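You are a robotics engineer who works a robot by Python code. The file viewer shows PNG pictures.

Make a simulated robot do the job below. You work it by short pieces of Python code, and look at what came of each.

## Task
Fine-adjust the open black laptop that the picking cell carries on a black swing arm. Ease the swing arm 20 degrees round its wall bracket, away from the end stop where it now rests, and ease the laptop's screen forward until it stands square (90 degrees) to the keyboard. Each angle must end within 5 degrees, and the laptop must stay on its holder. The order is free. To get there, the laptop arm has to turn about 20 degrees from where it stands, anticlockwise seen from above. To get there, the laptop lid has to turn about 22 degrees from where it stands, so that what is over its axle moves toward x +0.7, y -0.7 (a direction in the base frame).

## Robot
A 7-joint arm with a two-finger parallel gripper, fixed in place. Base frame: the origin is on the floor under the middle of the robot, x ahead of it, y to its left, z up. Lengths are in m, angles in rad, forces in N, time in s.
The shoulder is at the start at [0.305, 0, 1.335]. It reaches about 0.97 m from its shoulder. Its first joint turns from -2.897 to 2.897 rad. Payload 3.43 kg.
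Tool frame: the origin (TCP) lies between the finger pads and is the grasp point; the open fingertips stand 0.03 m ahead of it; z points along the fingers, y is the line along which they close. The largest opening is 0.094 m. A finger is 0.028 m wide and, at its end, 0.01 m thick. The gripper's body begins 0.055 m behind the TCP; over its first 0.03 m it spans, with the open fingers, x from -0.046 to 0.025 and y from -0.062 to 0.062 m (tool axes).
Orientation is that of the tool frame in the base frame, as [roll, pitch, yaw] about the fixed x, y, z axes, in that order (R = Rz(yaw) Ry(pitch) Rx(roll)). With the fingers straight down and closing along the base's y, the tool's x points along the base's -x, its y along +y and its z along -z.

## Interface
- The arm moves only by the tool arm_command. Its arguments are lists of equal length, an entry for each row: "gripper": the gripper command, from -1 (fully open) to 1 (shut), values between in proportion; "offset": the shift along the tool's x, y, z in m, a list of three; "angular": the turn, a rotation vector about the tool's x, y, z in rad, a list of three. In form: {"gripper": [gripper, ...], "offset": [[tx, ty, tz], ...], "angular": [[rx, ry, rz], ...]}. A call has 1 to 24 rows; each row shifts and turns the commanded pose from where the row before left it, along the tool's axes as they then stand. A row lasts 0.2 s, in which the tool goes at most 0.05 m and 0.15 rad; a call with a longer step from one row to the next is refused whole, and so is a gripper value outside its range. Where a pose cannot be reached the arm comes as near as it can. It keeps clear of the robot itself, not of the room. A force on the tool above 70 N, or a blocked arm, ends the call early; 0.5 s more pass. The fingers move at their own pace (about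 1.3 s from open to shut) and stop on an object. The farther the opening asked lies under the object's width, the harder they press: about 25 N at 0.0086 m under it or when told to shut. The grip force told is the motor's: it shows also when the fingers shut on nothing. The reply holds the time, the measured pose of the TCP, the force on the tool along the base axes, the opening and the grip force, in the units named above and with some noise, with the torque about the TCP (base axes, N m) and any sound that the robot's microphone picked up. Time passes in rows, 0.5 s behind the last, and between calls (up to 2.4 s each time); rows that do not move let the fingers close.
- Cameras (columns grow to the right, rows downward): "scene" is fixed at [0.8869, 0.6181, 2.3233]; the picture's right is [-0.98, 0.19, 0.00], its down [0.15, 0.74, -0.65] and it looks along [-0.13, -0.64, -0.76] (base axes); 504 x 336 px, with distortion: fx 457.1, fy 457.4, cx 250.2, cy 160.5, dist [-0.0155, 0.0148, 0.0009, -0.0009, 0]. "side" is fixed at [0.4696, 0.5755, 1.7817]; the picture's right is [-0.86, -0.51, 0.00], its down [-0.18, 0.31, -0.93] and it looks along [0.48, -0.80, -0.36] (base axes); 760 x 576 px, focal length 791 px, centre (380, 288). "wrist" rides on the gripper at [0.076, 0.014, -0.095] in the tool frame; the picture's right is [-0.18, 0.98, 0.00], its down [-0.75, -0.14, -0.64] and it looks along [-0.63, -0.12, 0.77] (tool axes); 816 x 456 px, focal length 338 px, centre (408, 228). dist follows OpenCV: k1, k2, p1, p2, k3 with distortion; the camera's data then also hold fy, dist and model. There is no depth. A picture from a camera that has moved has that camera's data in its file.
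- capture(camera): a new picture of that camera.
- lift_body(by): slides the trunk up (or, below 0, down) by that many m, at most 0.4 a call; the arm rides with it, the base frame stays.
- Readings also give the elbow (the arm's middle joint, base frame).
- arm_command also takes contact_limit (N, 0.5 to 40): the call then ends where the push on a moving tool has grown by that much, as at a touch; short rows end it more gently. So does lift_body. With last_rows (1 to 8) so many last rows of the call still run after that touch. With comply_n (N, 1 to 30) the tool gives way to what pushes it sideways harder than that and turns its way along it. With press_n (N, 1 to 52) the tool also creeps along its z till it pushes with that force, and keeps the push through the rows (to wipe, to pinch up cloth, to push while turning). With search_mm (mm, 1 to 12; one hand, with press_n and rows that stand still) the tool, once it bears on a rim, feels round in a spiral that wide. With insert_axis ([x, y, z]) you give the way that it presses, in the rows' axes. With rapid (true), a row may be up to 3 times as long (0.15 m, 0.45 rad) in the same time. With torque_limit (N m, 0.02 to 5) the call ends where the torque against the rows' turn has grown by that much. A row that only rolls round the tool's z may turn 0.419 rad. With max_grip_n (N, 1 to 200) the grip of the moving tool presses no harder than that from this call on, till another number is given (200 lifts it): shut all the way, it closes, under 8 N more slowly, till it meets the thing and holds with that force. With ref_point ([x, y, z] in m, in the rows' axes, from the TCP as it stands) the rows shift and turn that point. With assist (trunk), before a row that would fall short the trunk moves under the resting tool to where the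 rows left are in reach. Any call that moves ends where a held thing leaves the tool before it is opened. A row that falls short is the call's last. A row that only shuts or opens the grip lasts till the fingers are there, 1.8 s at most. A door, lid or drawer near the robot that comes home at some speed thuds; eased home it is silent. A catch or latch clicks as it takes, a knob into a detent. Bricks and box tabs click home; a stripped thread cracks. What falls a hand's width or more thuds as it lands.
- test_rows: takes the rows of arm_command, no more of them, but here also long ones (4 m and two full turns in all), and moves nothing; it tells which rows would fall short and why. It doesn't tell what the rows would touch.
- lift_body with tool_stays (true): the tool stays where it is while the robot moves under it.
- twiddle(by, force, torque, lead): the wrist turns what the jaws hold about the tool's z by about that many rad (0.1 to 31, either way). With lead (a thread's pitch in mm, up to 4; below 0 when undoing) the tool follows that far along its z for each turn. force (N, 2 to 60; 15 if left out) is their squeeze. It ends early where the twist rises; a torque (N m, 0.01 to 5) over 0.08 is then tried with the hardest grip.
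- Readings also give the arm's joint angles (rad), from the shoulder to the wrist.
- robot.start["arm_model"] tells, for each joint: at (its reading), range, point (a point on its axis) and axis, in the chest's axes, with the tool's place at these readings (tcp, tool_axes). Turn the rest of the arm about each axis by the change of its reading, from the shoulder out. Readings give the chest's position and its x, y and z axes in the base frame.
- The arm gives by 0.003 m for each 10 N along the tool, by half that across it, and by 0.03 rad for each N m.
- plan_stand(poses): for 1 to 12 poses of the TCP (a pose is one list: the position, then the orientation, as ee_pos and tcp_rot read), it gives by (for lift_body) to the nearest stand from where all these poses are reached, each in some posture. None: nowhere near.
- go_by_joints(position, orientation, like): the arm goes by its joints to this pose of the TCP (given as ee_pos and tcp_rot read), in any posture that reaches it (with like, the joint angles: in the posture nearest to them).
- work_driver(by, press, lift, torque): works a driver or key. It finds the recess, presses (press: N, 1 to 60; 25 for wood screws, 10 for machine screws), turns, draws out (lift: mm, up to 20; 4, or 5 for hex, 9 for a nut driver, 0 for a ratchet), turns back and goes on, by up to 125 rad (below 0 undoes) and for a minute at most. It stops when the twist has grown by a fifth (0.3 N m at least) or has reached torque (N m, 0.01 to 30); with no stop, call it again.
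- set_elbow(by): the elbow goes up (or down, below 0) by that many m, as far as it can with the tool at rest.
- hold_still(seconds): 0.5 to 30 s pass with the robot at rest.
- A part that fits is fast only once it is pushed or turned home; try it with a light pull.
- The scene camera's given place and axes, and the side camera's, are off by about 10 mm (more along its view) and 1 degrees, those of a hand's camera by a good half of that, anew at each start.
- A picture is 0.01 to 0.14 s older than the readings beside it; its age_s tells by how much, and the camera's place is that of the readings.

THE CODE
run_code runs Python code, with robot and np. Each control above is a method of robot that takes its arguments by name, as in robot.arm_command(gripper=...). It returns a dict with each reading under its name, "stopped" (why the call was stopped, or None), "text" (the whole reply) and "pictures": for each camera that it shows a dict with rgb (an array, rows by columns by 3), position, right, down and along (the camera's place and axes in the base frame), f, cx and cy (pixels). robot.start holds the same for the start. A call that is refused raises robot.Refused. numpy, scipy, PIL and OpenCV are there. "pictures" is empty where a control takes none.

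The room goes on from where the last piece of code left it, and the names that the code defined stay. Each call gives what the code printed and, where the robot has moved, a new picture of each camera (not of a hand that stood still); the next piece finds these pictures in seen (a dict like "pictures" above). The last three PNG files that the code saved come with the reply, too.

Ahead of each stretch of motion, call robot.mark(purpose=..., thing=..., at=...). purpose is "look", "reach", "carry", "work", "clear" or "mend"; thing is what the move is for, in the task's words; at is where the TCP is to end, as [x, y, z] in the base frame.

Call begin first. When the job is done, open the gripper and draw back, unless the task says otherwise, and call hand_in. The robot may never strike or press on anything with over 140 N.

Request:
begin()

```text
The code runs in /workdir/runs/start0.
t: 0.0
ee_pos: [0.3815, -0.3567, 1.5211]
tcp_rot: [3.141, -0.003, 3.141]
force: [-0.4, -0.6, -0.5]
ft_torque: [-0.01, -0.02, 0.0]
finger_gap: 0.0938
gripper_force: 0.1
joint angles: [0.358, 2.08, 0.89, 1.799, 0.846, 2.009, 0.632]
elbow: [0.6142, -0.1479, 1.5529]
trunk travel left (down, up): [-0.45, 0.04]
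chest position: [0.3075, -0.0012, 1.3334]
chest axes: [[1.0, 0.0, -0.0014], [0.0, 1.0, 0.0004], [0.0014, -0.0004, 1.0]]
at 0 s; pictures: scene, wrist, side
```

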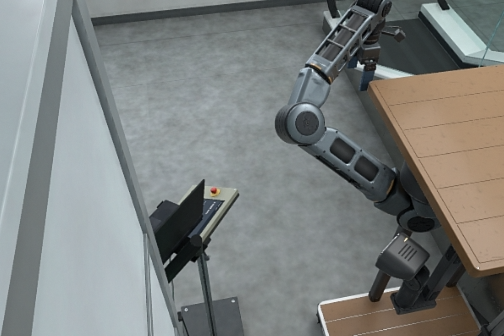

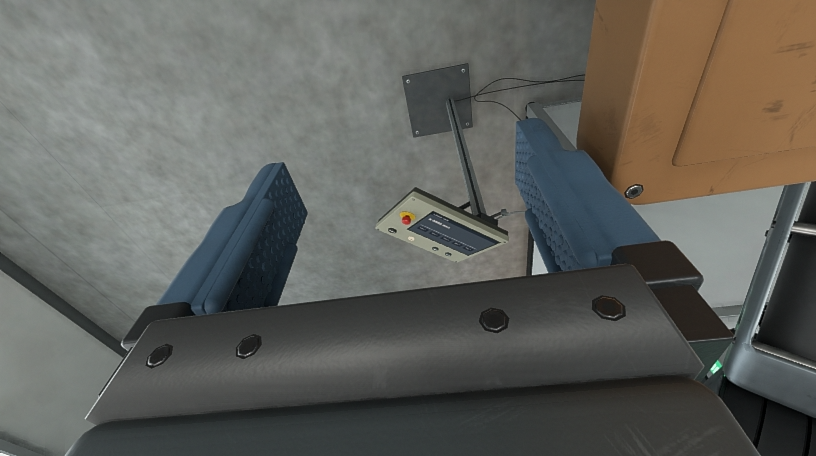

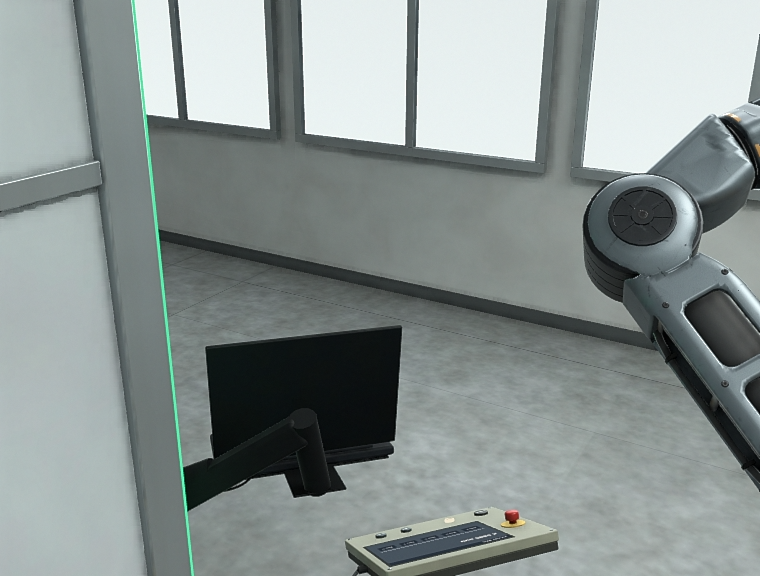

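```python
from PIL import Image
import cv2, json
S=robot.start
for k,v in S.items():
    if k not in('pictures','text'): print(k,v)
P=S['pictures']
for c in P:
    print(c,{k:v for k,v in P[c].items() if k!='rgb'})
def crop(rgb,box,s,name,gamma=1.0):
    im=np.asarray(rgb)[box[1]:box[3],box[0]:box[2]].astype(np.float32)/255
    im=(im**gamma*255).astype(np.uint8)
    im=cv2.resize(im,None,fx=s,fy=s,interpolation=cv2.INTER_CUBIC)
    Image.fromarray(im).save(name)
crop(P['scene']['rgb'],(130,160,260,336),6,'a.png',0.55)
crop(P['side']['rgb'],(160,300,440,540),4,'b.png',0.5)
```

```text
stopped None
t 0.0
ee_pos [0.3815, -0.3567, 1.5211]
tcp_rot [3.141, -0.003, 3.141]
force [-0.4, -0.6, -0.5]
ft_torque [-0.01, -0.02, 0.0]
finger_gap 0.0938
gripper_force 0.1
joint angles [0.358, 2.08, 0.89, 1.799, 0.846, 2.009, 0.632]
elbow [0.6142, -0.1479, 1.5529]
trunk travel left (down, up) [-0.45, 0.04]
chest position [0.3075, -0.0012, 1.3334]
chest axes [[1.0, 0.0, -0.0014], [0.0, 1.0, 0.0004], [0.0014, -0.0004, 1.0]]
arm_model {'at': [0.35797, 2.08113, 0.89064, 1.79909, 0.84701, 2.0087, 0.63198], 'range': [[-2.86234, 2.86234], [-1.46608, 2.16421], [-2.56563, 2.56563], [0.03491, 2.56563], [-2.86234, 2.86234], [-2.00713, 2.00713], [-3.00197, 3.00197]], 'point': [[-0.002, 0.0006, 0.1013], [-0.0018, 0.0006, 0.0013], [0.0969, -0.0363, 0.0604], [0.3052, -0.1467, 0.2199], [0.2477, -0.225, 0.2918], [0.0702, -0.355, 0.3946], [0.0703, -0.355, 0.3246]], 'axis': [[0.0014, -0.0004, -1.0], [-0.3504, -0.9366, -0.0001], [0.8166, -0.3055, 0.4897], [0.1363, -0.7224, -0.6779], [-0.7311, -0.5351, 0.4232], [0.5912, -0.8065, 0.0015], [0.0016, -0.0007, -1.0]], 'slides': [False, False, False, False, False, False, False], 'tcp': [0.0705, -0.3551, 0.1896], 'tool_axes': [[-1.0, -0.0006, -0.0016], [-0.0006, 1.0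, -0.0007], [0.0016, -0.0007, -1.0]]}
scene {'position': array([0.8869, 0.6181, 2.3233]), 'right': array([-0.9813,  0.1926,  0.    ]), 'down': array([ 0.1457,  0.7422, -0.6541]), 'along': array([-0.126 , -0.6419, -0.7564]), 'f': 457.1, 'cx': 250.2, 'cy': 160.5, 'fy': 457.4, 'dist': array([-0.0155,  0.0148,  0.0009, -0.0009,  0.    ]), 'model': 'radial', 'age_s': 0.029}
wrist {'position': array([ 0.3047, -0.3422,  1.618 ]), 'right': array([0.1839, 0.9829, 0.001 ]), 'down': array([ 0.7539, -0.1417,  0.6415]), 'along': array([ 0.6308, -0.1172, -0.7671]), 'f': 338.5, 'cx': 408.0, 'cy': 228.0, 'age_s': 0.036}
side {'position': array([0.4696, 0.5755, 1.7817]), 'right': array([-0.8598, -0.5107,  0.    ]), 'down': array([-0.1816,  0.3057, -0.9347]), 'along': array([ 0.4773, -0.8036, -0.3555]), 'f': 791.3, 'cx': 380.0, 'cy': 288.0, 'age_s': 0.048}
at 0 s; pictures: a.png, b.png
```

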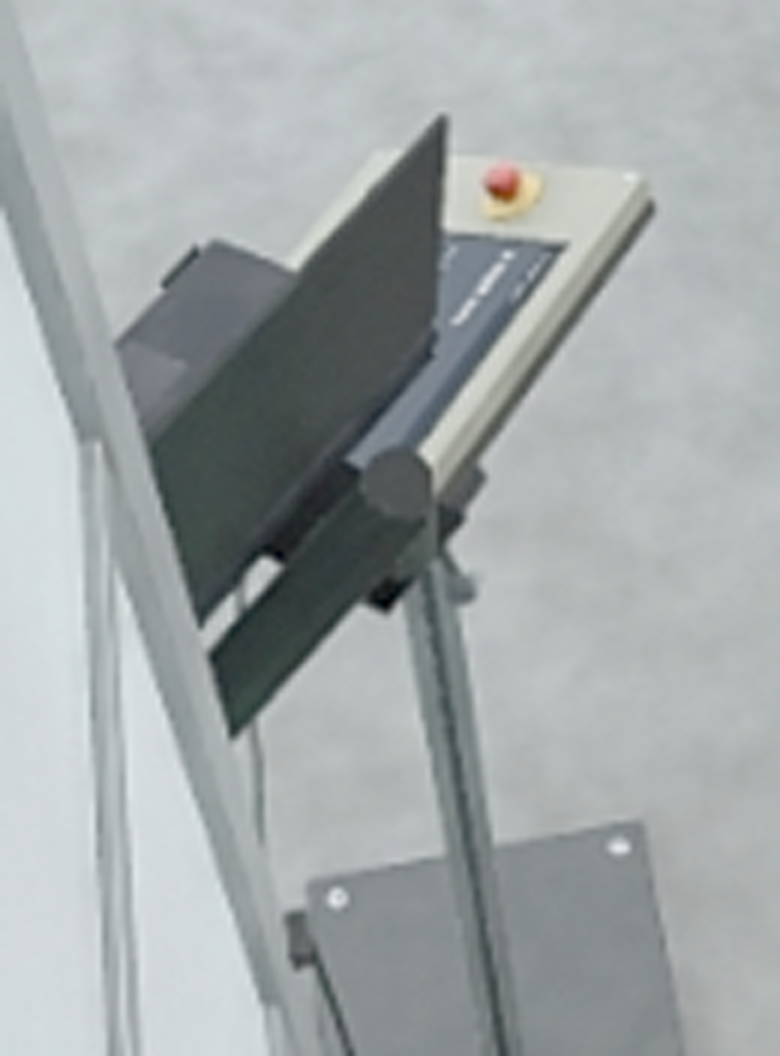

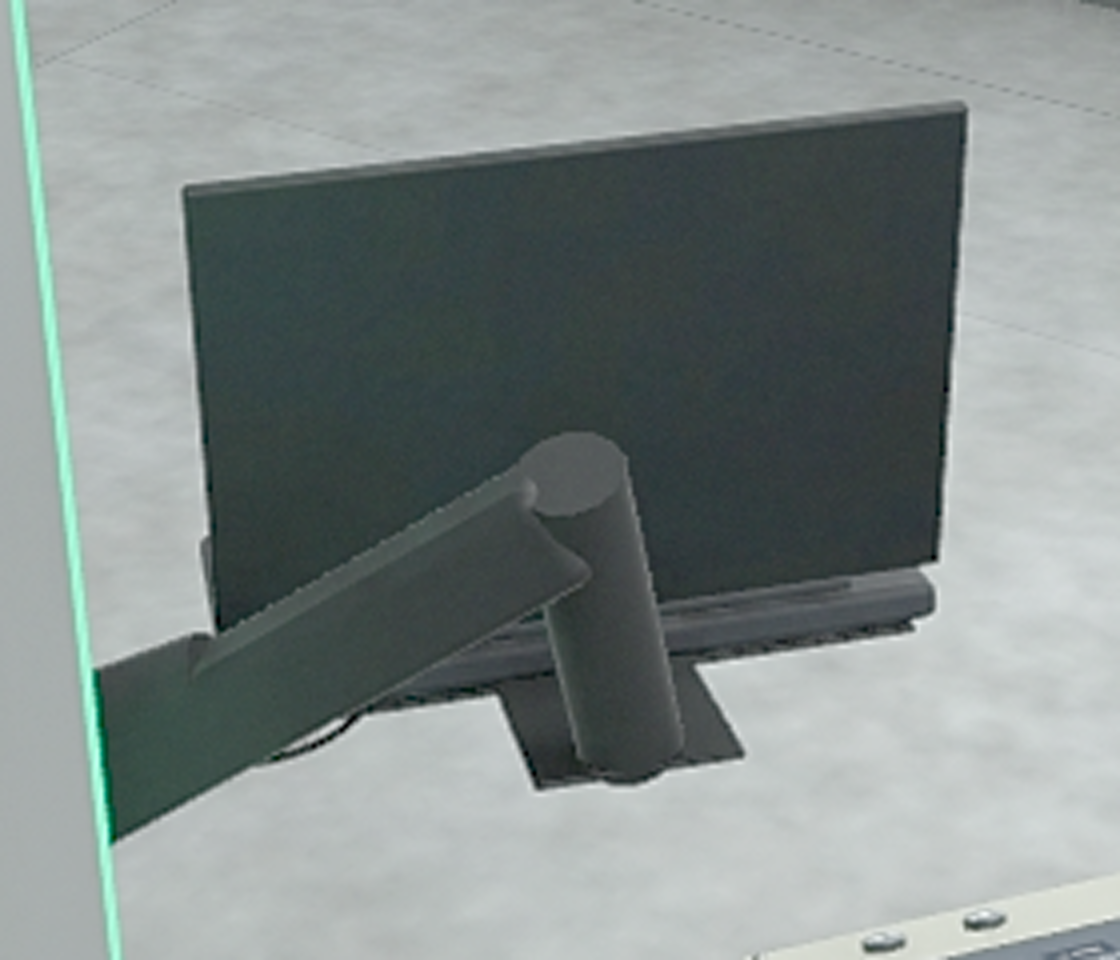

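```python
def ray(cam,u,v):
    fy=cam.get('fy',cam['f'])
    if 'dist' in cam:
        K=np.array([[cam['f'],0,cam['cx']],[0,fy,cam['cy']],[0,0,1.]])
        x,y=cv2.undistortPoints(np.array([[[u,v]]],float),K,np.array(cam['dist'],float))[0,0]
    else:
        x,y=(u-cam['cx'])/cam['f'],(v-cam['cy'])/fy
    d=np.array(cam['along'])+x*np.array(cam['right'])+y*np.array(cam['down'])
    return np.array(cam['position']),d/np.linalg.norm(d)
def proj(cam,p):
    d=np.array(p)-cam['position']
    x,y,z=d@cam['right'],d@cam['down'],d@cam['along']
    x/=z;y/=z
    if 'dist' in cam:
        k1,k2,p1,p2,k3=cam['dist'];r=x*x+y*y
        x,y=x*(1+k1*r+k2*r*r)+2*p1*x*y+p2*(r+2*x*x), y*(1+k1*r+k2*r*r)+p1*(r+2*y*y)+2*p2*x*y
    return np.array([cam['cx']+cam['f']*x,cam['cy']+cam.get('fy',cam['f'])*y])
def tri(*rs):
    A=np.zeros((3,3));b=np.zeros(3)
    for o,d in rs:
        M=np.eye(3)-np.outer(d,d);A+=M;b+=M@o
    p=np.linalg.solve(A,b)
    return p,[round(float(np.linalg.norm(np.cross(p-o,d))),4) for o,d in rs]
def atz(r,z):
    o,d=r;return o+d*(z-o[2])/d[2]
np.set_printoptions(precision=4,suppress=True)
sc,sd=P['scene'],P['side']
A=lambda x,y:ray(sc,130+(x+.5)/6-.5,160+(y+.5)/6-.5)
B=lambda x,y:ray(sd,160+(x+.5)/4-.5,300+(y+.5)/4-.5)
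print('lid top R',tri(A(443,115),B(964,104)))
print('lid bot R',tri(A(437,318),B(937,560)))
print('post top',tri(A(396,484),B(574,472)))
print('estop',tri(A(501,178),ray(sd,512,514)))
print('plate R',tri(A(463,520),B(745,755)))
print('plate L',tri(A(387,612),B(538,789)))
print('panel corner',tri(A(645,172),ray(sd,557,530)))
def avg(c,n=8):
    L=[robot.capture(camera=c)['pictures'][c] for i in range(n)]
    o=dict(L[0]);o['rgb']=np.mean([l['rgb'] for l in L],0);return o
r=robot.capture(camera='scene');print(r.keys(),r['text'])
```

```text
lid top R (array([ 0.8588, -0.1094,  1.4334]), [0.0087, 0.0087])
lid bot R (array([ 0.8721, -0.1167,  1.2811]), [0.0105, 0.0105])
post top (array([0.8993, 0.0216, 1.3711]), [0.0109, 0.0109])
estop (array([ 0.8189, -0.3906,  1.0207]), [0.0111, 0.0111])
plate R (array([ 0.8743, -0.0156,  1.2729]), [0.0113, 0.0113])
plate L (array([0.9131, 0.0232, 1.2724]), [0.01, 0.01])
panel corner (array([ 0.7372, -0.3576,  1.0464]), [0.0098, 0.0098])
dict_keys(['stopped', 'text', 'taken', 'pictures']) taken
at 0 s; pictures: none, as the robot has not moved
```

```python
sc0=avg('scene');sd0=avg('side');wr0=avg('wrist')
crop(wr0['rgb'],(360,40,660,300),4,'a.png',0.7)
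crop(sd0['rgb'],(170,390,360,520),6,'b.png',0.45)
crop(sc0['rgb'],(140,170,230,295),9,'c.png',0.5)
for uv in [(527,104),(580,100),(560,135),(402,76),(468,63),(472,126),(413,137)]:
    print(uv,atz(ray(wr0,*uv),0))
for uv in [(181,307),(237,297)]:
    print(uv,atz(ray(sc0,*uv),0))
print('lid TL',atz(B(185,188),1.433),'TR',atz(B(964,104),1.433))
print('scene lid edge',atz(A(443,115),1.433),atz(A(150,435),1.433))
print('base front',atz(A(212,241),1.28),atz(A(120,343),1.28),atz(A(435,345),1.28))
```

```text
(527, 104) [0.9819 0.1105 0.    ]
(580, 100) [1.0088 0.3565 0.    ]
(560, 135) [ 1.1734  0.2809 -0.    ]
(402, 76) [ 0.7479 -0.4511  0.    ]
(468, 63) [ 0.7482 -0.1532  0.    ]
(472, 126) [ 1.0434 -0.1546  0.    ]
(413, 137) [ 1.0467 -0.4534  0.    ]
(181, 307) [ 1.0535 -0.4238  0.    ]
(237, 297) [ 0.7545 -0.4216  0.    ]
lid TL [1.0057 0.0266 1.433 ] TR [ 0.8587 -0.1241  1.433 ]
scene lid edge [ 0.8644 -0.101   1.433 ] [0.9927 0.0313 1.433 ]
base front [ 0.9762 -0.1705  1.28  ] [ 1.0215 -0.1213  1.28  ] [ 0.881  -0.0926  1.28  ]
at 0 s; pictures: a.png, b.png, c.png
```

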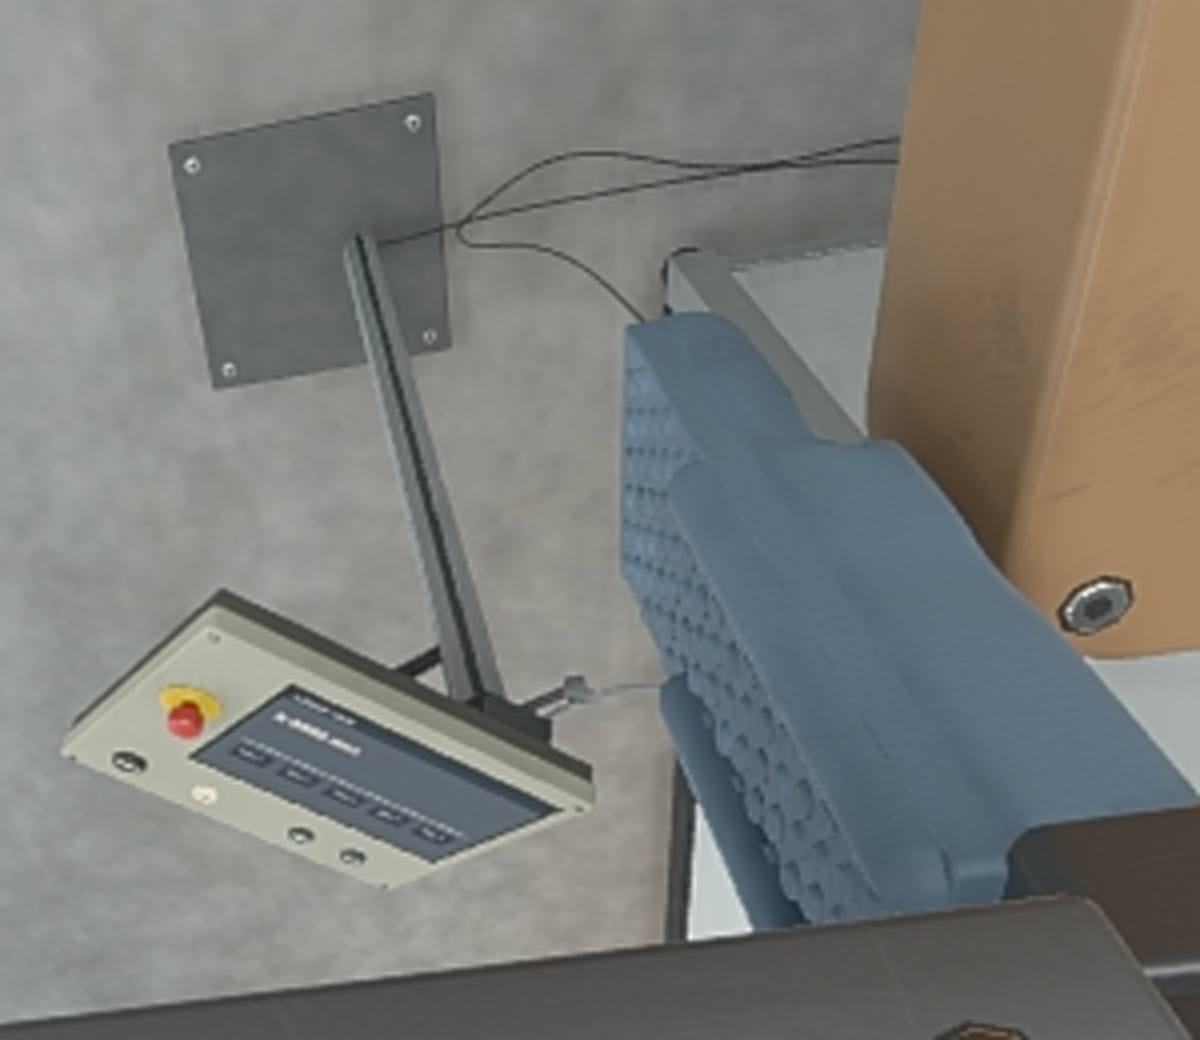

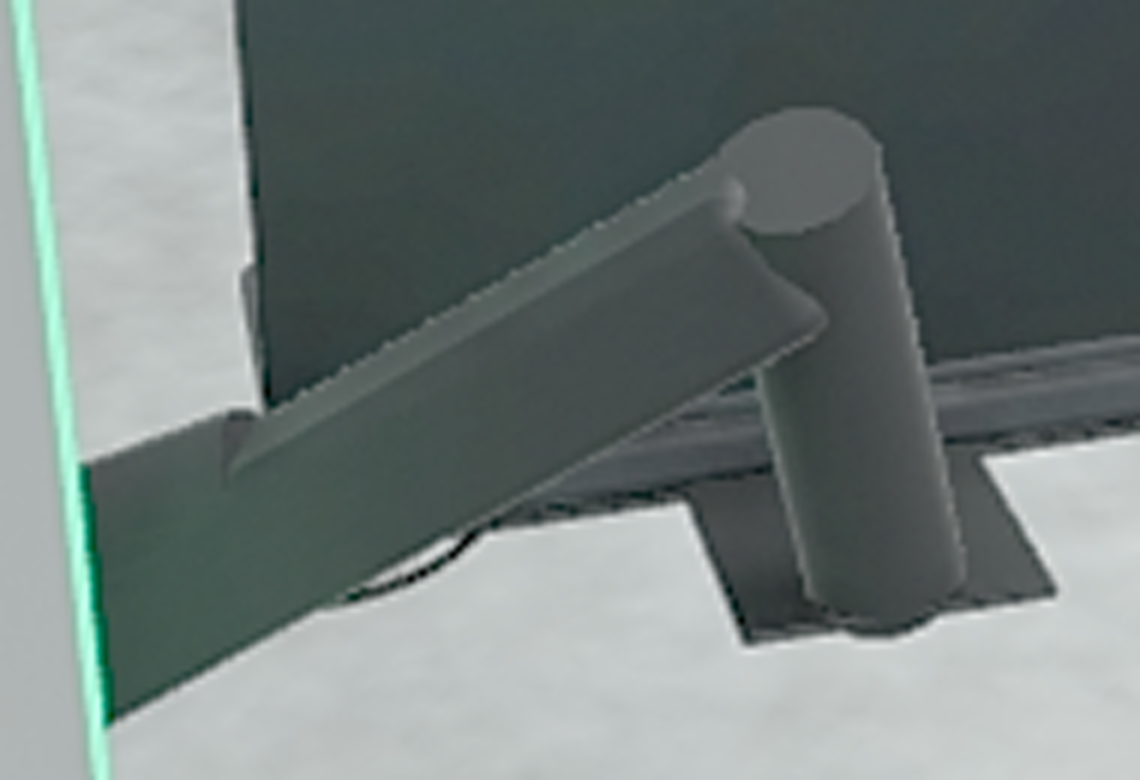

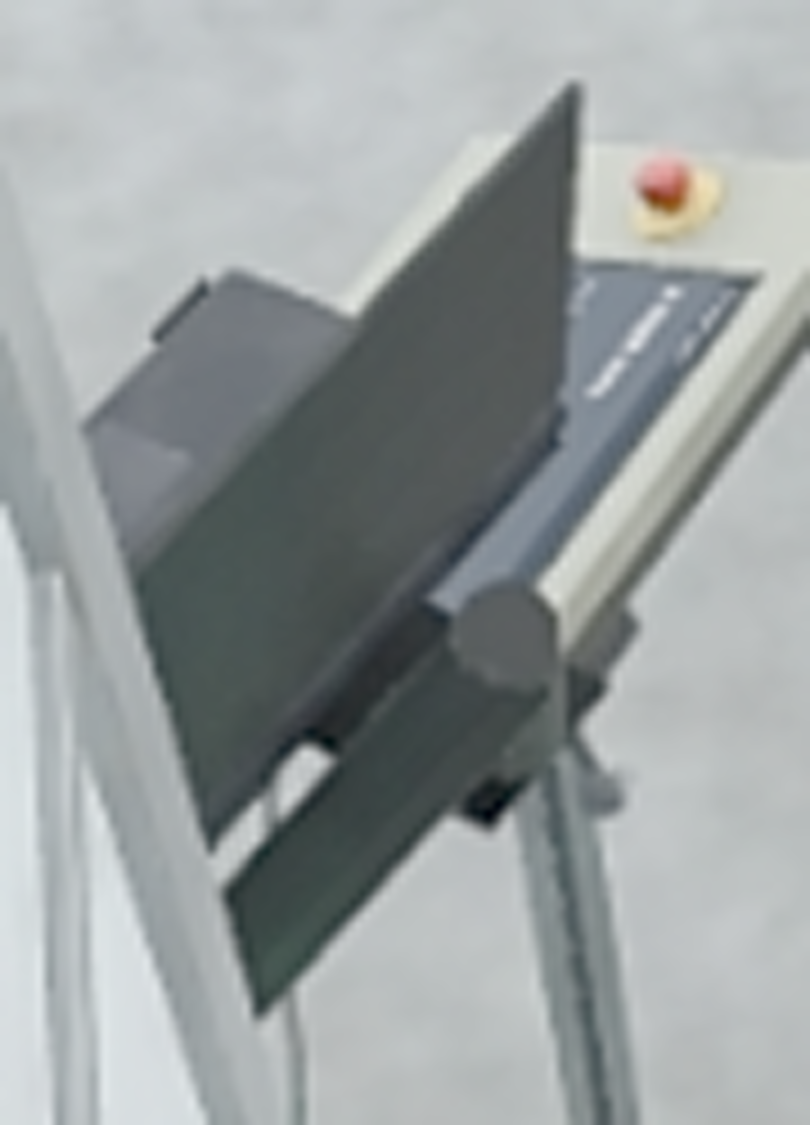

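```python
from scipy.spatial.transform import Rotation as Ro, Slerp
def pose(r): return np.array(r['ee_pos']),Ro.from_euler('xyz',r['tcp_rot']).as_matrix()
def ori(az,t,lean=0):
    az,t=np.radians(az),np.radians(t)
    u=np.array([np.cos(az),np.sin(az),0]);k=np.array([0,0,1.])
    z=np.sin(t)*u-np.cos(t)*k;x=-np.cos(t)*u-np.sin(t)*k
    R=np.c_[x,np.cross(z,x),z]
    return Ro.from_rotvec(u*np.radians(lean)).as_matrix()@R
def torows(p0,R0,poses,g):
    off=[];ang=[]
    for p,R in poses:
        off.append((R0.T@(p-p0)).tolist());ang.append(Ro.from_matrix(R0.T@R).as_rotvec().tolist());p0,R0=p,R
    g=[float(g)]*len(off) if np.isscalar(g) else [float(a) for a in g]
    return dict(gripper=g,offset=off,angular=ang)
def ease(n):
    w=np.ones(n)
    if n>3: w[0]=w[-1]=.5
    return np.cumsum(w)/w.sum()
def bez(pts,R0,R1,n):
    pts=np.array(pts,float)
    def f(s):
        q=pts.copy()
        while len(q)>1:q=q[:-1]*(1-s)+q[1:]*s
        return q[0]
    ss=np.linspace(0,1,200);c=np.array([f(s) for s in ss]);L=np.r_[0,np.cumsum(np.linalg.norm(np.diff(c,axis=0),axis=1))]
    sl=Slerp([0,1],Ro.from_matrix([R0,R1]))
    return [(f(np.interp(e*L[-1],L,ss)),sl(min(e,1)).as_matrix()) for e in ease(n)]
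p0,R0=pose(S)
R1=ori(45,28);p1=np.array([0.76,-0.20,1.52])
path=bez([p0,[0.60,-0.36,1.52],p1],R0,R1,11)
rw=torows(p0,R0,path,-1)
print(np.linalg.norm(rw['offset'],axis=1),np.linalg.norm(rw['angular'],axis=1))
print(robot.test_rows(**rw)['text'])
more=path+[(np.array([0.88,-0.05,1.44]),R1),(np.array([0.94,-0.11,1.44]),R1),(np.array([0.87,0.05,1.42]),R1),(np.array([0.87,0.05,1.36]),R1),(np.array([0.93,-0.04,1.36]),ori(60,28))]
print(robot.test_rows(**torows(p0,R0,more,-1))['text'])
```

```text
[0.0211 0.0421 0.0421 0.0421 0.0421 0.0421 0.0421 0.0421 0.0421 0.0421
 0.0211] [0.046 0.092 0.092 0.092 0.092 0.092 0.092 0.092 0.092 0.092 0.046]
would fall short: row 1, 2, 3, 4, 5, 6, 7, 8, 9 (row 1: the arm would meet the robot's body; short by 0.02 m and 0.035 rad; another posture of the arm reaches the last pose; with assist the robot looks for a place from which the rows are in reach)
would fall short: row 1, 2, 3, 4, 5, 6, 7, 8, 9, 10, 11, 12, 13, 14, 15, 16 (row 1: the arm would meet the robot's body; short by 0.02 m and 0.035 rad; another posture of the arm reaches the last pose; with assist the robot looks for a place from which the rows are in reach)
at 0 s; pictures: scene, wrist, side
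```

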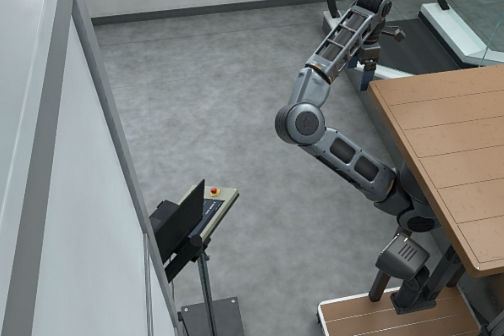

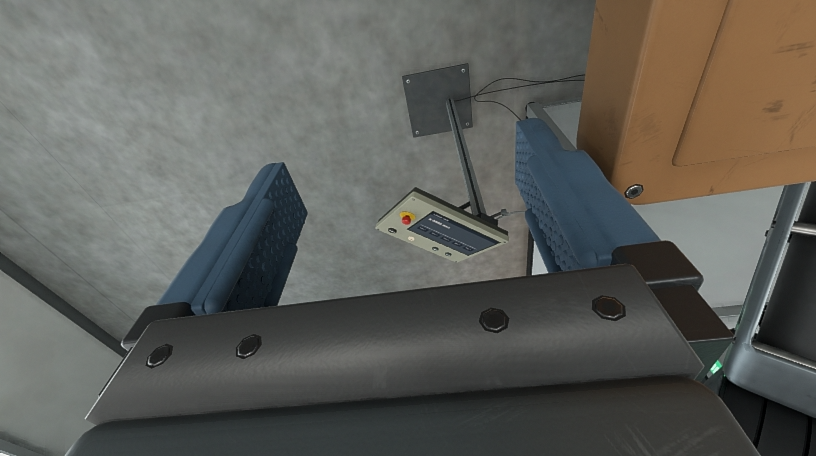

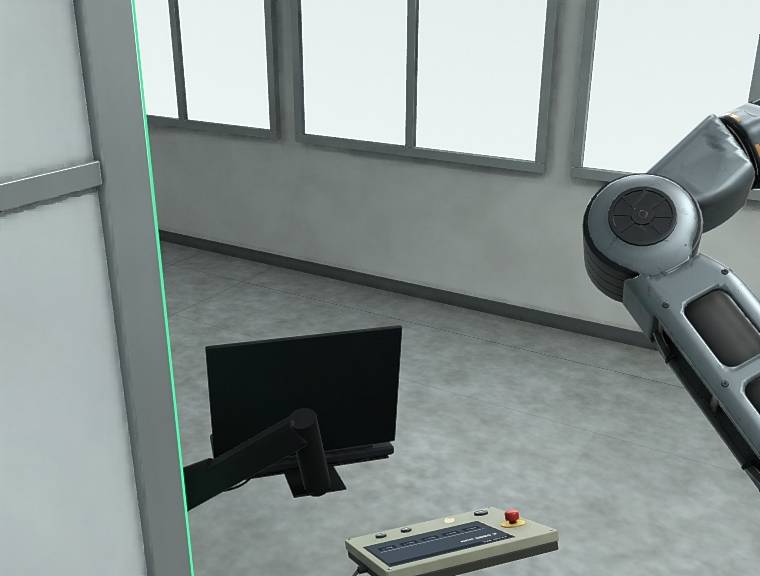

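```python
from scipy.optimize import least_squares
M=S['arm_model'];q0=np.array(M['at']);rng=np.array(M['range'])
C0=np.array(S['chest position']);CA=np.array(S['chest axes']).T
def fk(q,dz=0):
    R=np.eye(3);t=np.zeros(3);pts=[]
    for i in range(7):
        a=np.array(M['axis'][i]);p=np.array(M['point'][i])
        pts.append(R@p+t)
        Ri=Ro.from_rotvec(a/np.linalg.norm(a)*(q[i]-q0[i])).as_matrix()
        t=t+R@(p-Ri@p);R=R@Ri
    c=C0+[0,0,dz]
    return CA@(R@np.array(M['tcp'])+t)+c,CA@R@np.array(M['tool_axes']).T,np.array([CA@p+c for p in pts])
print(fk(q0))
print('box corner',tri(ray(sc0,369,82),ray(wr0,622,205)),atz(ray(sc0,369,82),1.6),atz(ray(sc0,483,269),1.6))
for name,dp in [('+x',[.03,0,0]),('-y',[0,-.03,0]),('-z',[0,0,-.03]),('+x-z',[.03,0,-.02]),('+x-y',[.03,-.02,0]),('+x-y-z',[.03,-.02,-.02])]:
    print(name,robot.test_rows(**torows(p0,R0,[(p0+np.array(dp)*k,R0) for k in (1,2,3,4)],-1))['text'])
```

```text
(array([ 0.3783, -0.3564,  1.5228]), array([[-1.    , -0.0006,  0.0002],
       [-0.0006,  1.    , -0.0003],
       [-0.0002, -0.0003, -1.    ]]), array([[ 0.3056, -0.0006,  1.4347],
       [ 0.3057, -0.0006,  1.3347],
       [ 0.4045, -0.0375,  1.3936],
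       [ 0.613 , -0.148 ,  1.5528],
       [ 0.5556, -0.2263,  1.6248],
       [ 0.3783, -0.3564,  1.7278],
       [ 0.3783, -0.3563,  1.6578]]))
box corner (array([ 0.3832, -0.2799,  1.5226]), [0.0037, 0.0037]) [ 0.43   -0.1901  1.6   ] [0.4163 0.3272 1.6   ]
+x would fall short: row 2, 3, 4 (row 2: the arm would meet the robot's body; short by 0.03 m and 0.0 rad; no clear posture reaches the last pose from here; it does with the tool turned by [-0.262, 0.0, 0.0] rad about the base axes; with assist the robot looks for a place from which the rows are in reach)
-y would fall short: row 1, 2, 3, 4 (row 1: the arm would meet the robot's body; short by 0.02 m and 0.0 rad; no clear posture reaches the last pose from here; it does with the tool turned by [-0.262, 0.0, 0.0] rad about the base axes; with assist the robot looks for a place from which the rows are in reach)
-z every row is in reach
+x-z every row is in reach
+x-y would fall short: row 1, 2, 3, 4 (row 1: the arm would meet the robot's body; short by 0.024 m and 0.0 rad; no clear posture reaches the last pose from here; it does with the tool turned by [-0.262, 0.0, 0.0] rad about the base axes; with assist the robot looks for a place from which the rows are in reach)
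+x-y-z every row is in reach
at 0 s; pictures: scene, wrist, side
```

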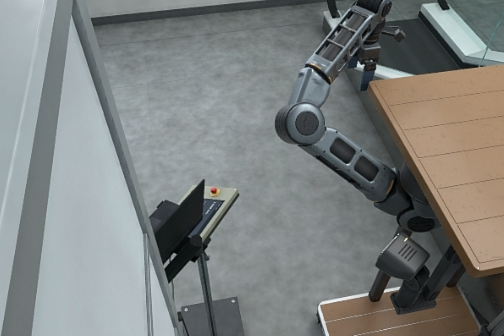

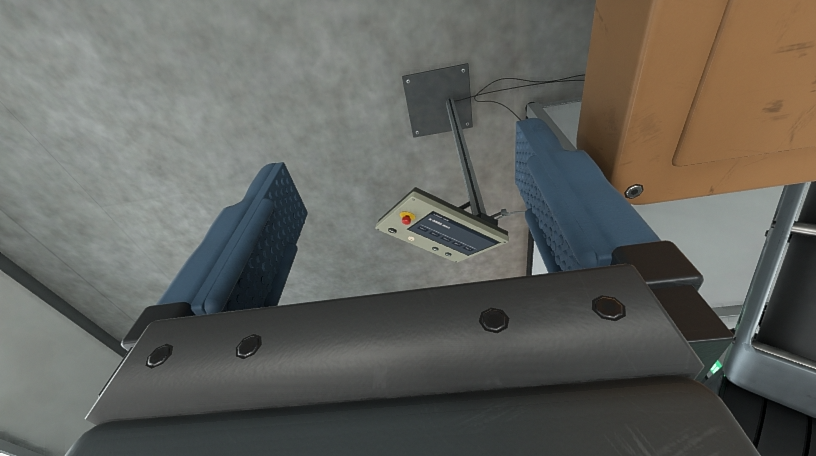

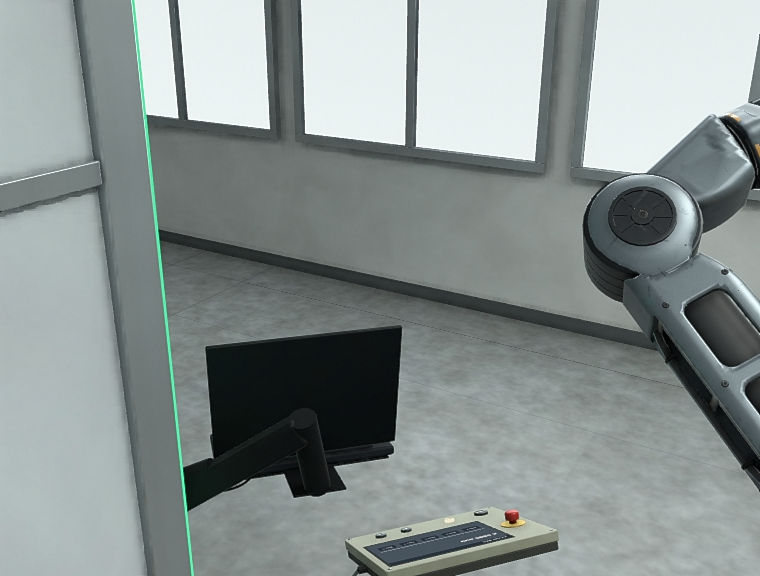

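```python
def ik(p,R,qi):
    def f(q):
        a,b,pts=fk(q)
        return np.r_[(a-p)*100,Ro.from_matrix(b@R.T).as_rotvec()*30,(q-qi)*.2,max(0,q[1]-2.07)*30]
    s=least_squares(f,np.clip(qi,rng[:,0]+1e-3,rng[:,1]-1e-3),bounds=(rng[:,0],rng[:,1]));return s.x,np.linalg.norm(s.fun[:6])
for (p1,R1,mid) in [([0.76,-0.14,1.46],ori(45,36,30),[0.60,-0.36,1.42]),([0.76,-0.17,1.46],ori(45,36,30),[0.60,-0.36,1.42]),([0.76,-0.17,1.45],ori(45,36,35),[0.60,-0.34,1.44]),([0.75,-0.19,1.44],ori(45,36,35),[0.60,-0.34,1.44])]:
    path=bez([p0,mid,p1],R0,R1,12)
    rw=torows(p0,R0,path,-1)
    print(np.linalg.norm(rw['offset'],axis=1).max(),np.linalg.norm(rw['angular'],axis=1).max(),robot.test_rows(**rw)['text'])
    q=q0
    for p,R in path:q,e=ik(p,R,q)
    print(q,e,fk(q)[2][[3,5]])
```

```text
0.042378591614589796 0.09034170691027692 would fall short: row 1, 2, 3, 4, 5, 6, 7, 8, 9, 10, 11, 12 (row 1: the arm would meet the robot's body; short by 0.015 m and 0.035 rad; another posture of the arm reaches the last pose; with assist the robot looks for a place from which the rows are in reach)
[-0.4401  2.1642  1.4883  1.7748  1.3501  2.0071  1.3103] 9.570137796100296 [[ 0.6227  0.1057  1.5625]
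 [ 0.7342 -0.2359  1.5679]]
0.04081257209828493 0.09034170691027692 would fall short: row 1, 2, 3, 4, 5, 6, 7, 8, 9, 10, 11, 12 (row 1: the arm would meet the robot's body; short by 0.015 m and 0.035 rad; another posture of the arm reaches the last pose; with assist the robot looks for a place from which the rows are in reach)
[-0.351   2.1642  1.5287  1.721   1.3354  2.0071  1.2824] 9.8946580474905 [[ 0.6318  0.0773  1.5612]
 [ 0.7357 -0.2667  1.5655]]
0.04011323479460434 0.09250385256378937 would fall short: row 1, 2, 3, 4, 5, 6, 7, 8, 9, 10, 11, 12 (row 1: the arm would meet the robot's body; short by 0.016 m and 0.035 rad; another posture of the arm reaches the last pose; with assist the robot looks for a place from which the rows are in reach)
[-0.3168  2.1642  1.5993  1.7094  1.3147  2.0071  1.3132] 10.713940445713376 [[ 0.6358  0.0666  1.5589]
 [ 0.7447 -0.2756  1.5445]]
0.03851835646461589 0.09250385256378937 would fall short: row 1, 2, 3, 4, 5, 6, 7, 8, 9, 10, 11, 12 (row 1: the arm would meet the robot's body; short by 0.016 m and 0.035 rad; another posture of the arm reaches the last pose; with assist the robot looks for a place from which the rows are in reach)
[-0.2559  2.1642  1.6314  1.705   1.2756  2.0071  1.2554] 10.369380221992303 [[ 0.6399  0.0466  1.5579]
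 [ 0.7352 -0.2992  1.5348]]
at 0 s; pictures: scene, wrist, side
```

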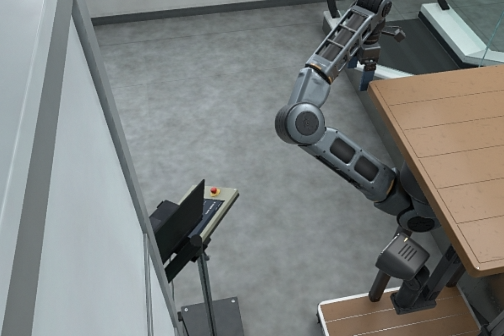

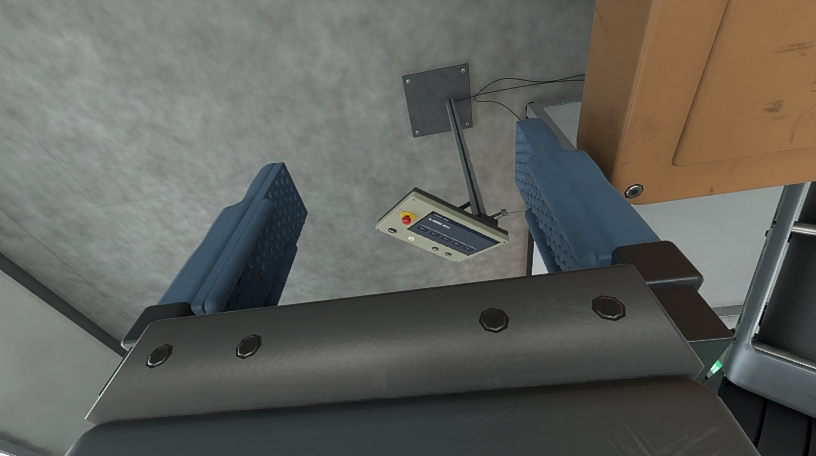

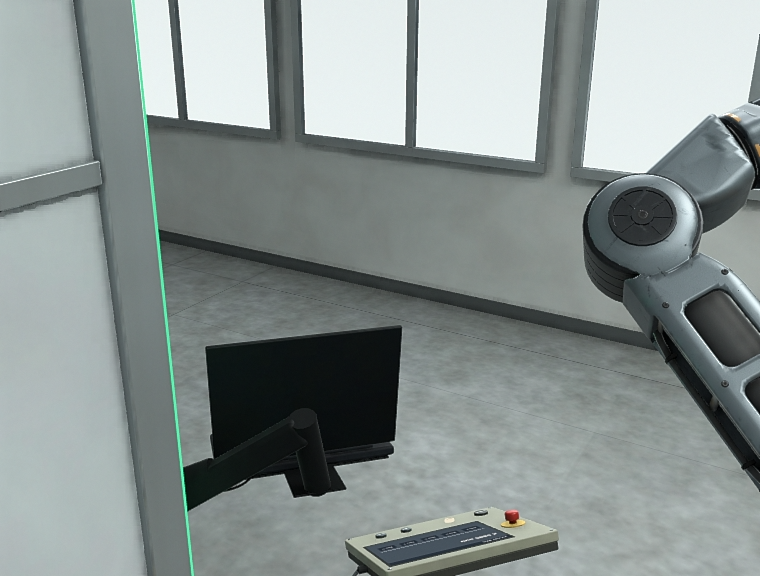

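```python
cands=[]
for (p1,R1,mid) in [([0.76,-0.14,1.46],ori(45,36,-35),[0.60,-0.36,1.42]),([0.76,-0.17,1.46],ori(45,36,-35),[0.60,-0.38,1.44]),([0.76,-0.17,1.46],ori(45,33,-45),[0.60,-0.38,1.46]),([0.76,-0.17,1.47],ori(45,30,-45),[0.60,-0.38,1.48])]:
    path=bez([p0,mid,p1],R0,R1,12)
    rw=torows(p0,R0,path,-1);cands.append((path,rw))
    print(np.linalg.norm(rw['offset'],axis=1).max(),np.linalg.norm(rw['angular'],axis=1).max(),robot.test_rows(**rw)['text'])
    q=q0;es=[]
    for p,R in path:q,e=ik(p,R,q);es.append((round(e,2),round(q[1],2),round(q[5],2)))
    print(q,np.array(es).T,fk(q)[2][[3,5]])
def wcam(p,R):
    c=dict(f=338.5,cx=408,cy=228);c['position']=p+R@(R0.T@(wr0['position']-p0))
    for k in('right','down','along'):c[k]=R@R0.T@wr0[k]
    return c
for path,rw in cands:
    c=wcam(*path[-1]);print(c['position'],[proj(c,x).round() for x in([.859,-.12,1.433],[1.005,.027,1.433],[.87,-.13,1.27],[.97,-.22,1.24],[.9,.01,1.37],[1.05,.08,1.3])])
```

```text
0.0423785916145898 0.11648791059300297 would fall short: row 11, 12 (row 11: the arm would meet the robot's body; short by 0.029 m and 0.087 rad; another posture of the arm reaches the last pose; with assist the robot looks for a place from which the rows are in reach)
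[-0.5935  1.8942  0.9908  2.1597  1.848   1.9578  0.7063] [[0.   0.   0.   0.   0.   0.   0.   0.   0.   0.   0.   0.  ]
 [2.07 2.06 2.04 2.02 2.01 1.99 1.97 1.95 1.93 1.92 1.9  1.89]
 [2.01 2.01 2.01 2.01 2.01 2.01 2.01 2.   2.   1.98 1.97 1.96]] [[ 0.6349  0.1821  1.4829]
 [ 0.6076 -0.1579  1.5959]]
0.04102280498143315 0.11648791059300297 would fall short: row 12 (row 12: the arm would meet the robot's body; short by 0.009 m and 0.017 rad; another posture of the arm reaches the last pose; with assist the robot looks for a place from which the rows are in reach)
[-0.527   1.9367  1.0398  2.1217  1.8427  1.9449  0.6604] [[0.08 0.   0.   0.   0.   0.   0.   0.   0.   0.   0.   0.  ]
 [2.07 2.07 2.06 2.05 2.03 2.02 2.   1.99 1.97 1.96 1.94 1.94]
 [2.01 2.01 2.01 2.01 2.01 2.   2.   1.99 1.98 1.97 1.95 1.94]] [[ 0.6416  0.1559  1.4972]
 [ 0.6076 -0.1879  1.5959]]
0.04080130571457288 0.12408051081178964 every row is in reach
[-0.5561  1.848   0.9832  2.2084  1.9601  1.8923  0.6013] [[0.07 0.   0.   0.   0.   0.   0.   0.   0.   0.   0.   0.  ]
 [2.07 2.07 2.05 2.03 2.01 1.99 1.97 1.94 1.92 1.89 1.86 1.85]
 [2.01 2.01 2.01 2.   2.   1.99 1.97 1.96 1.94 1.92 1.9  1.89]] [[ 0.6468  0.1732  1.4657]
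 [ 0.5951 -0.163   1.5816]]
0.04058479338541977 0.12123221582206758 every row is in reach
[-0.5576  1.83    0.9378  2.1847  1.9289  1.8784  0.6429] [[0.11 0.02 0.   0.   0.   0.   0.   0.   0.   0.   0.   0.  ]
 [2.07 2.07 2.06 2.04 2.02 1.99 1.97 1.94 1.91 1.88 1.85 1.83]
 [2.01 2.01 2.01 2.   2.   1.98 1.97 1.95 1.94 1.91 1.89 1.88]] [[ 0.6476  0.1756  1.4602]
 [ 0.5988 -0.1537  1.5956]]
[ 0.654  -0.2025  1.4786] [array([372., 181.]), array([414., 242.]), array([464., -16.]), array([338., -76.]), array([488., 197.]), array([466., 174.])]
[ 0.654  -0.2325  1.4786] [array([405., 204.]), array([431., 252.]), array([488.,  17.]), array([365., -46.]), array([506., 212.]), array([478., 185.])]
[ 0.6503 -0.2262  1.4774] [array([417., 209.]), array([438., 263.]), array([532.,  39.]), array([423., -37.]), array([519., 236.]), array([498., 205.])]
[ 0.6488 -0.2216  1.4917] [array([427., 207.]), array([445., 270.]), array([539.,  45.]), array([431., -23.]), array([527., 240.]), array([503., 214.])]
at 0 s; pictures: scene, wrist, side
```

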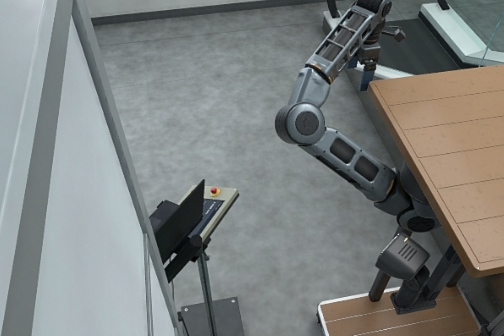

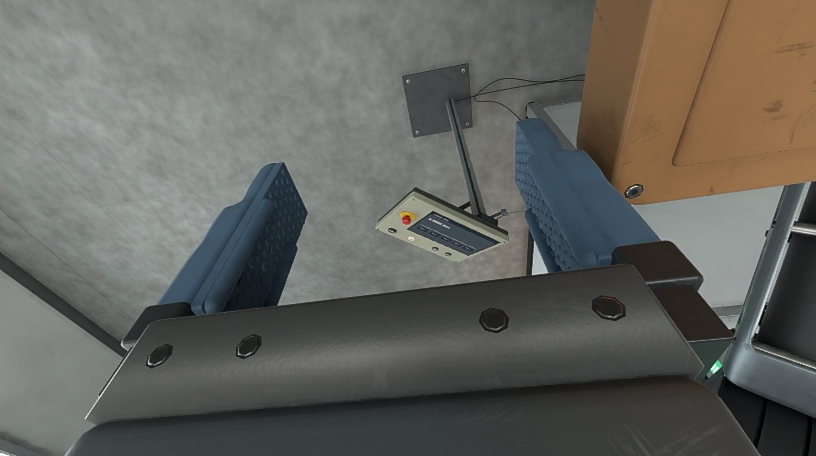

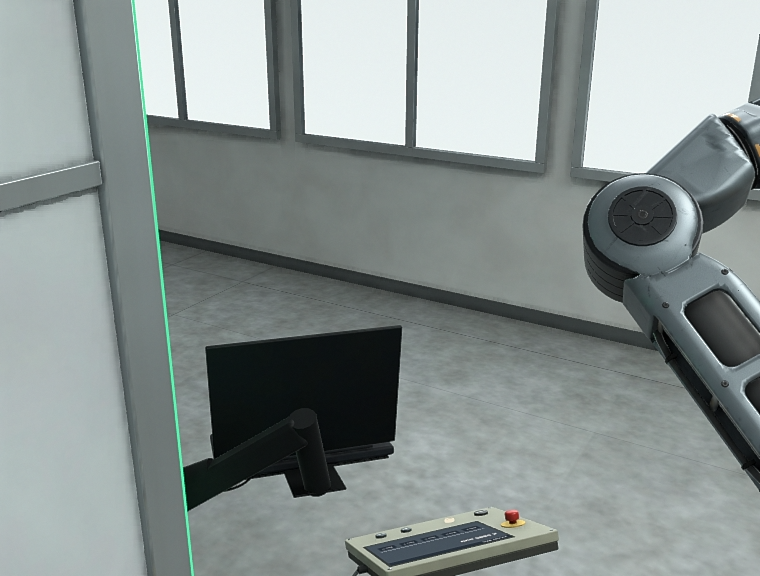

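```python
p1=np.array([0.745,-0.185,1.465]);R1=ori(45,25,-35)
path=bez([p0,[0.59,-0.38,1.46],p1],R0,R1,12)
rw=torows(p0,R0,path,-1)
c=wcam(p1,R1);print(c['position'],[proj(c,x).round() for x in([.859,-.12,1.433],[1.005,.027,1.433],[.87,-.13,1.27],[.97,-.22,1.24],[.9,.01,1.37],[1.05,.08,1.3])])
t=robot.test_rows(**rw)['text'];print(t)
if t.startswith('every'):
    robot.mark(purpose='reach',thing="laptop's screen",at=p1.tolist())
    r=robot.arm_command(**rw);print(r['text'])
    r1=r;wr1=avg('wrist');sc1=avg('scene');sd1=avg('side')
    crop(wr1['rgb'],(330,0,630,320),4,'a.png',0.55)
```

```text
[ 0.636  -0.2326  1.5017] [array([418., 240.]), array([440., 300.]), array([491.,  87.]), array([388.,  41.]), array([513., 258.]), array([486., 238.])]
every row is in reach
t: 3.0
ee_pos: [0.7417, -0.1825, 1.4659]
tcp_rot: [-2.483, 0.354, -2.092]
force: [0.6, 0.2, 1.4]
ft_torque: [0.0, 0.0, 0.02]
finger_gap: 0.0938
gripper_force: 0.1
joint angles: [-0.478, 1.836, 0.902, 2.103, 1.763, 1.969, 0.698]
elbow: [0.6581, 0.1497, 1.4637]
joints allow a turn about the tool's z of: [0.175, -3.665]
trunk travel left (down, up): [-0.45, 0.04]
chest position: [0.3072, 0.0006, 1.3326]
chest axes: [[1.0, 0.0002, -0.0016], [-0.0002, 1.0, -0.0002], [0.0016, 0.0002, 1.0]]
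at 3 s; pictures: scene, wrist, side, a.png
```

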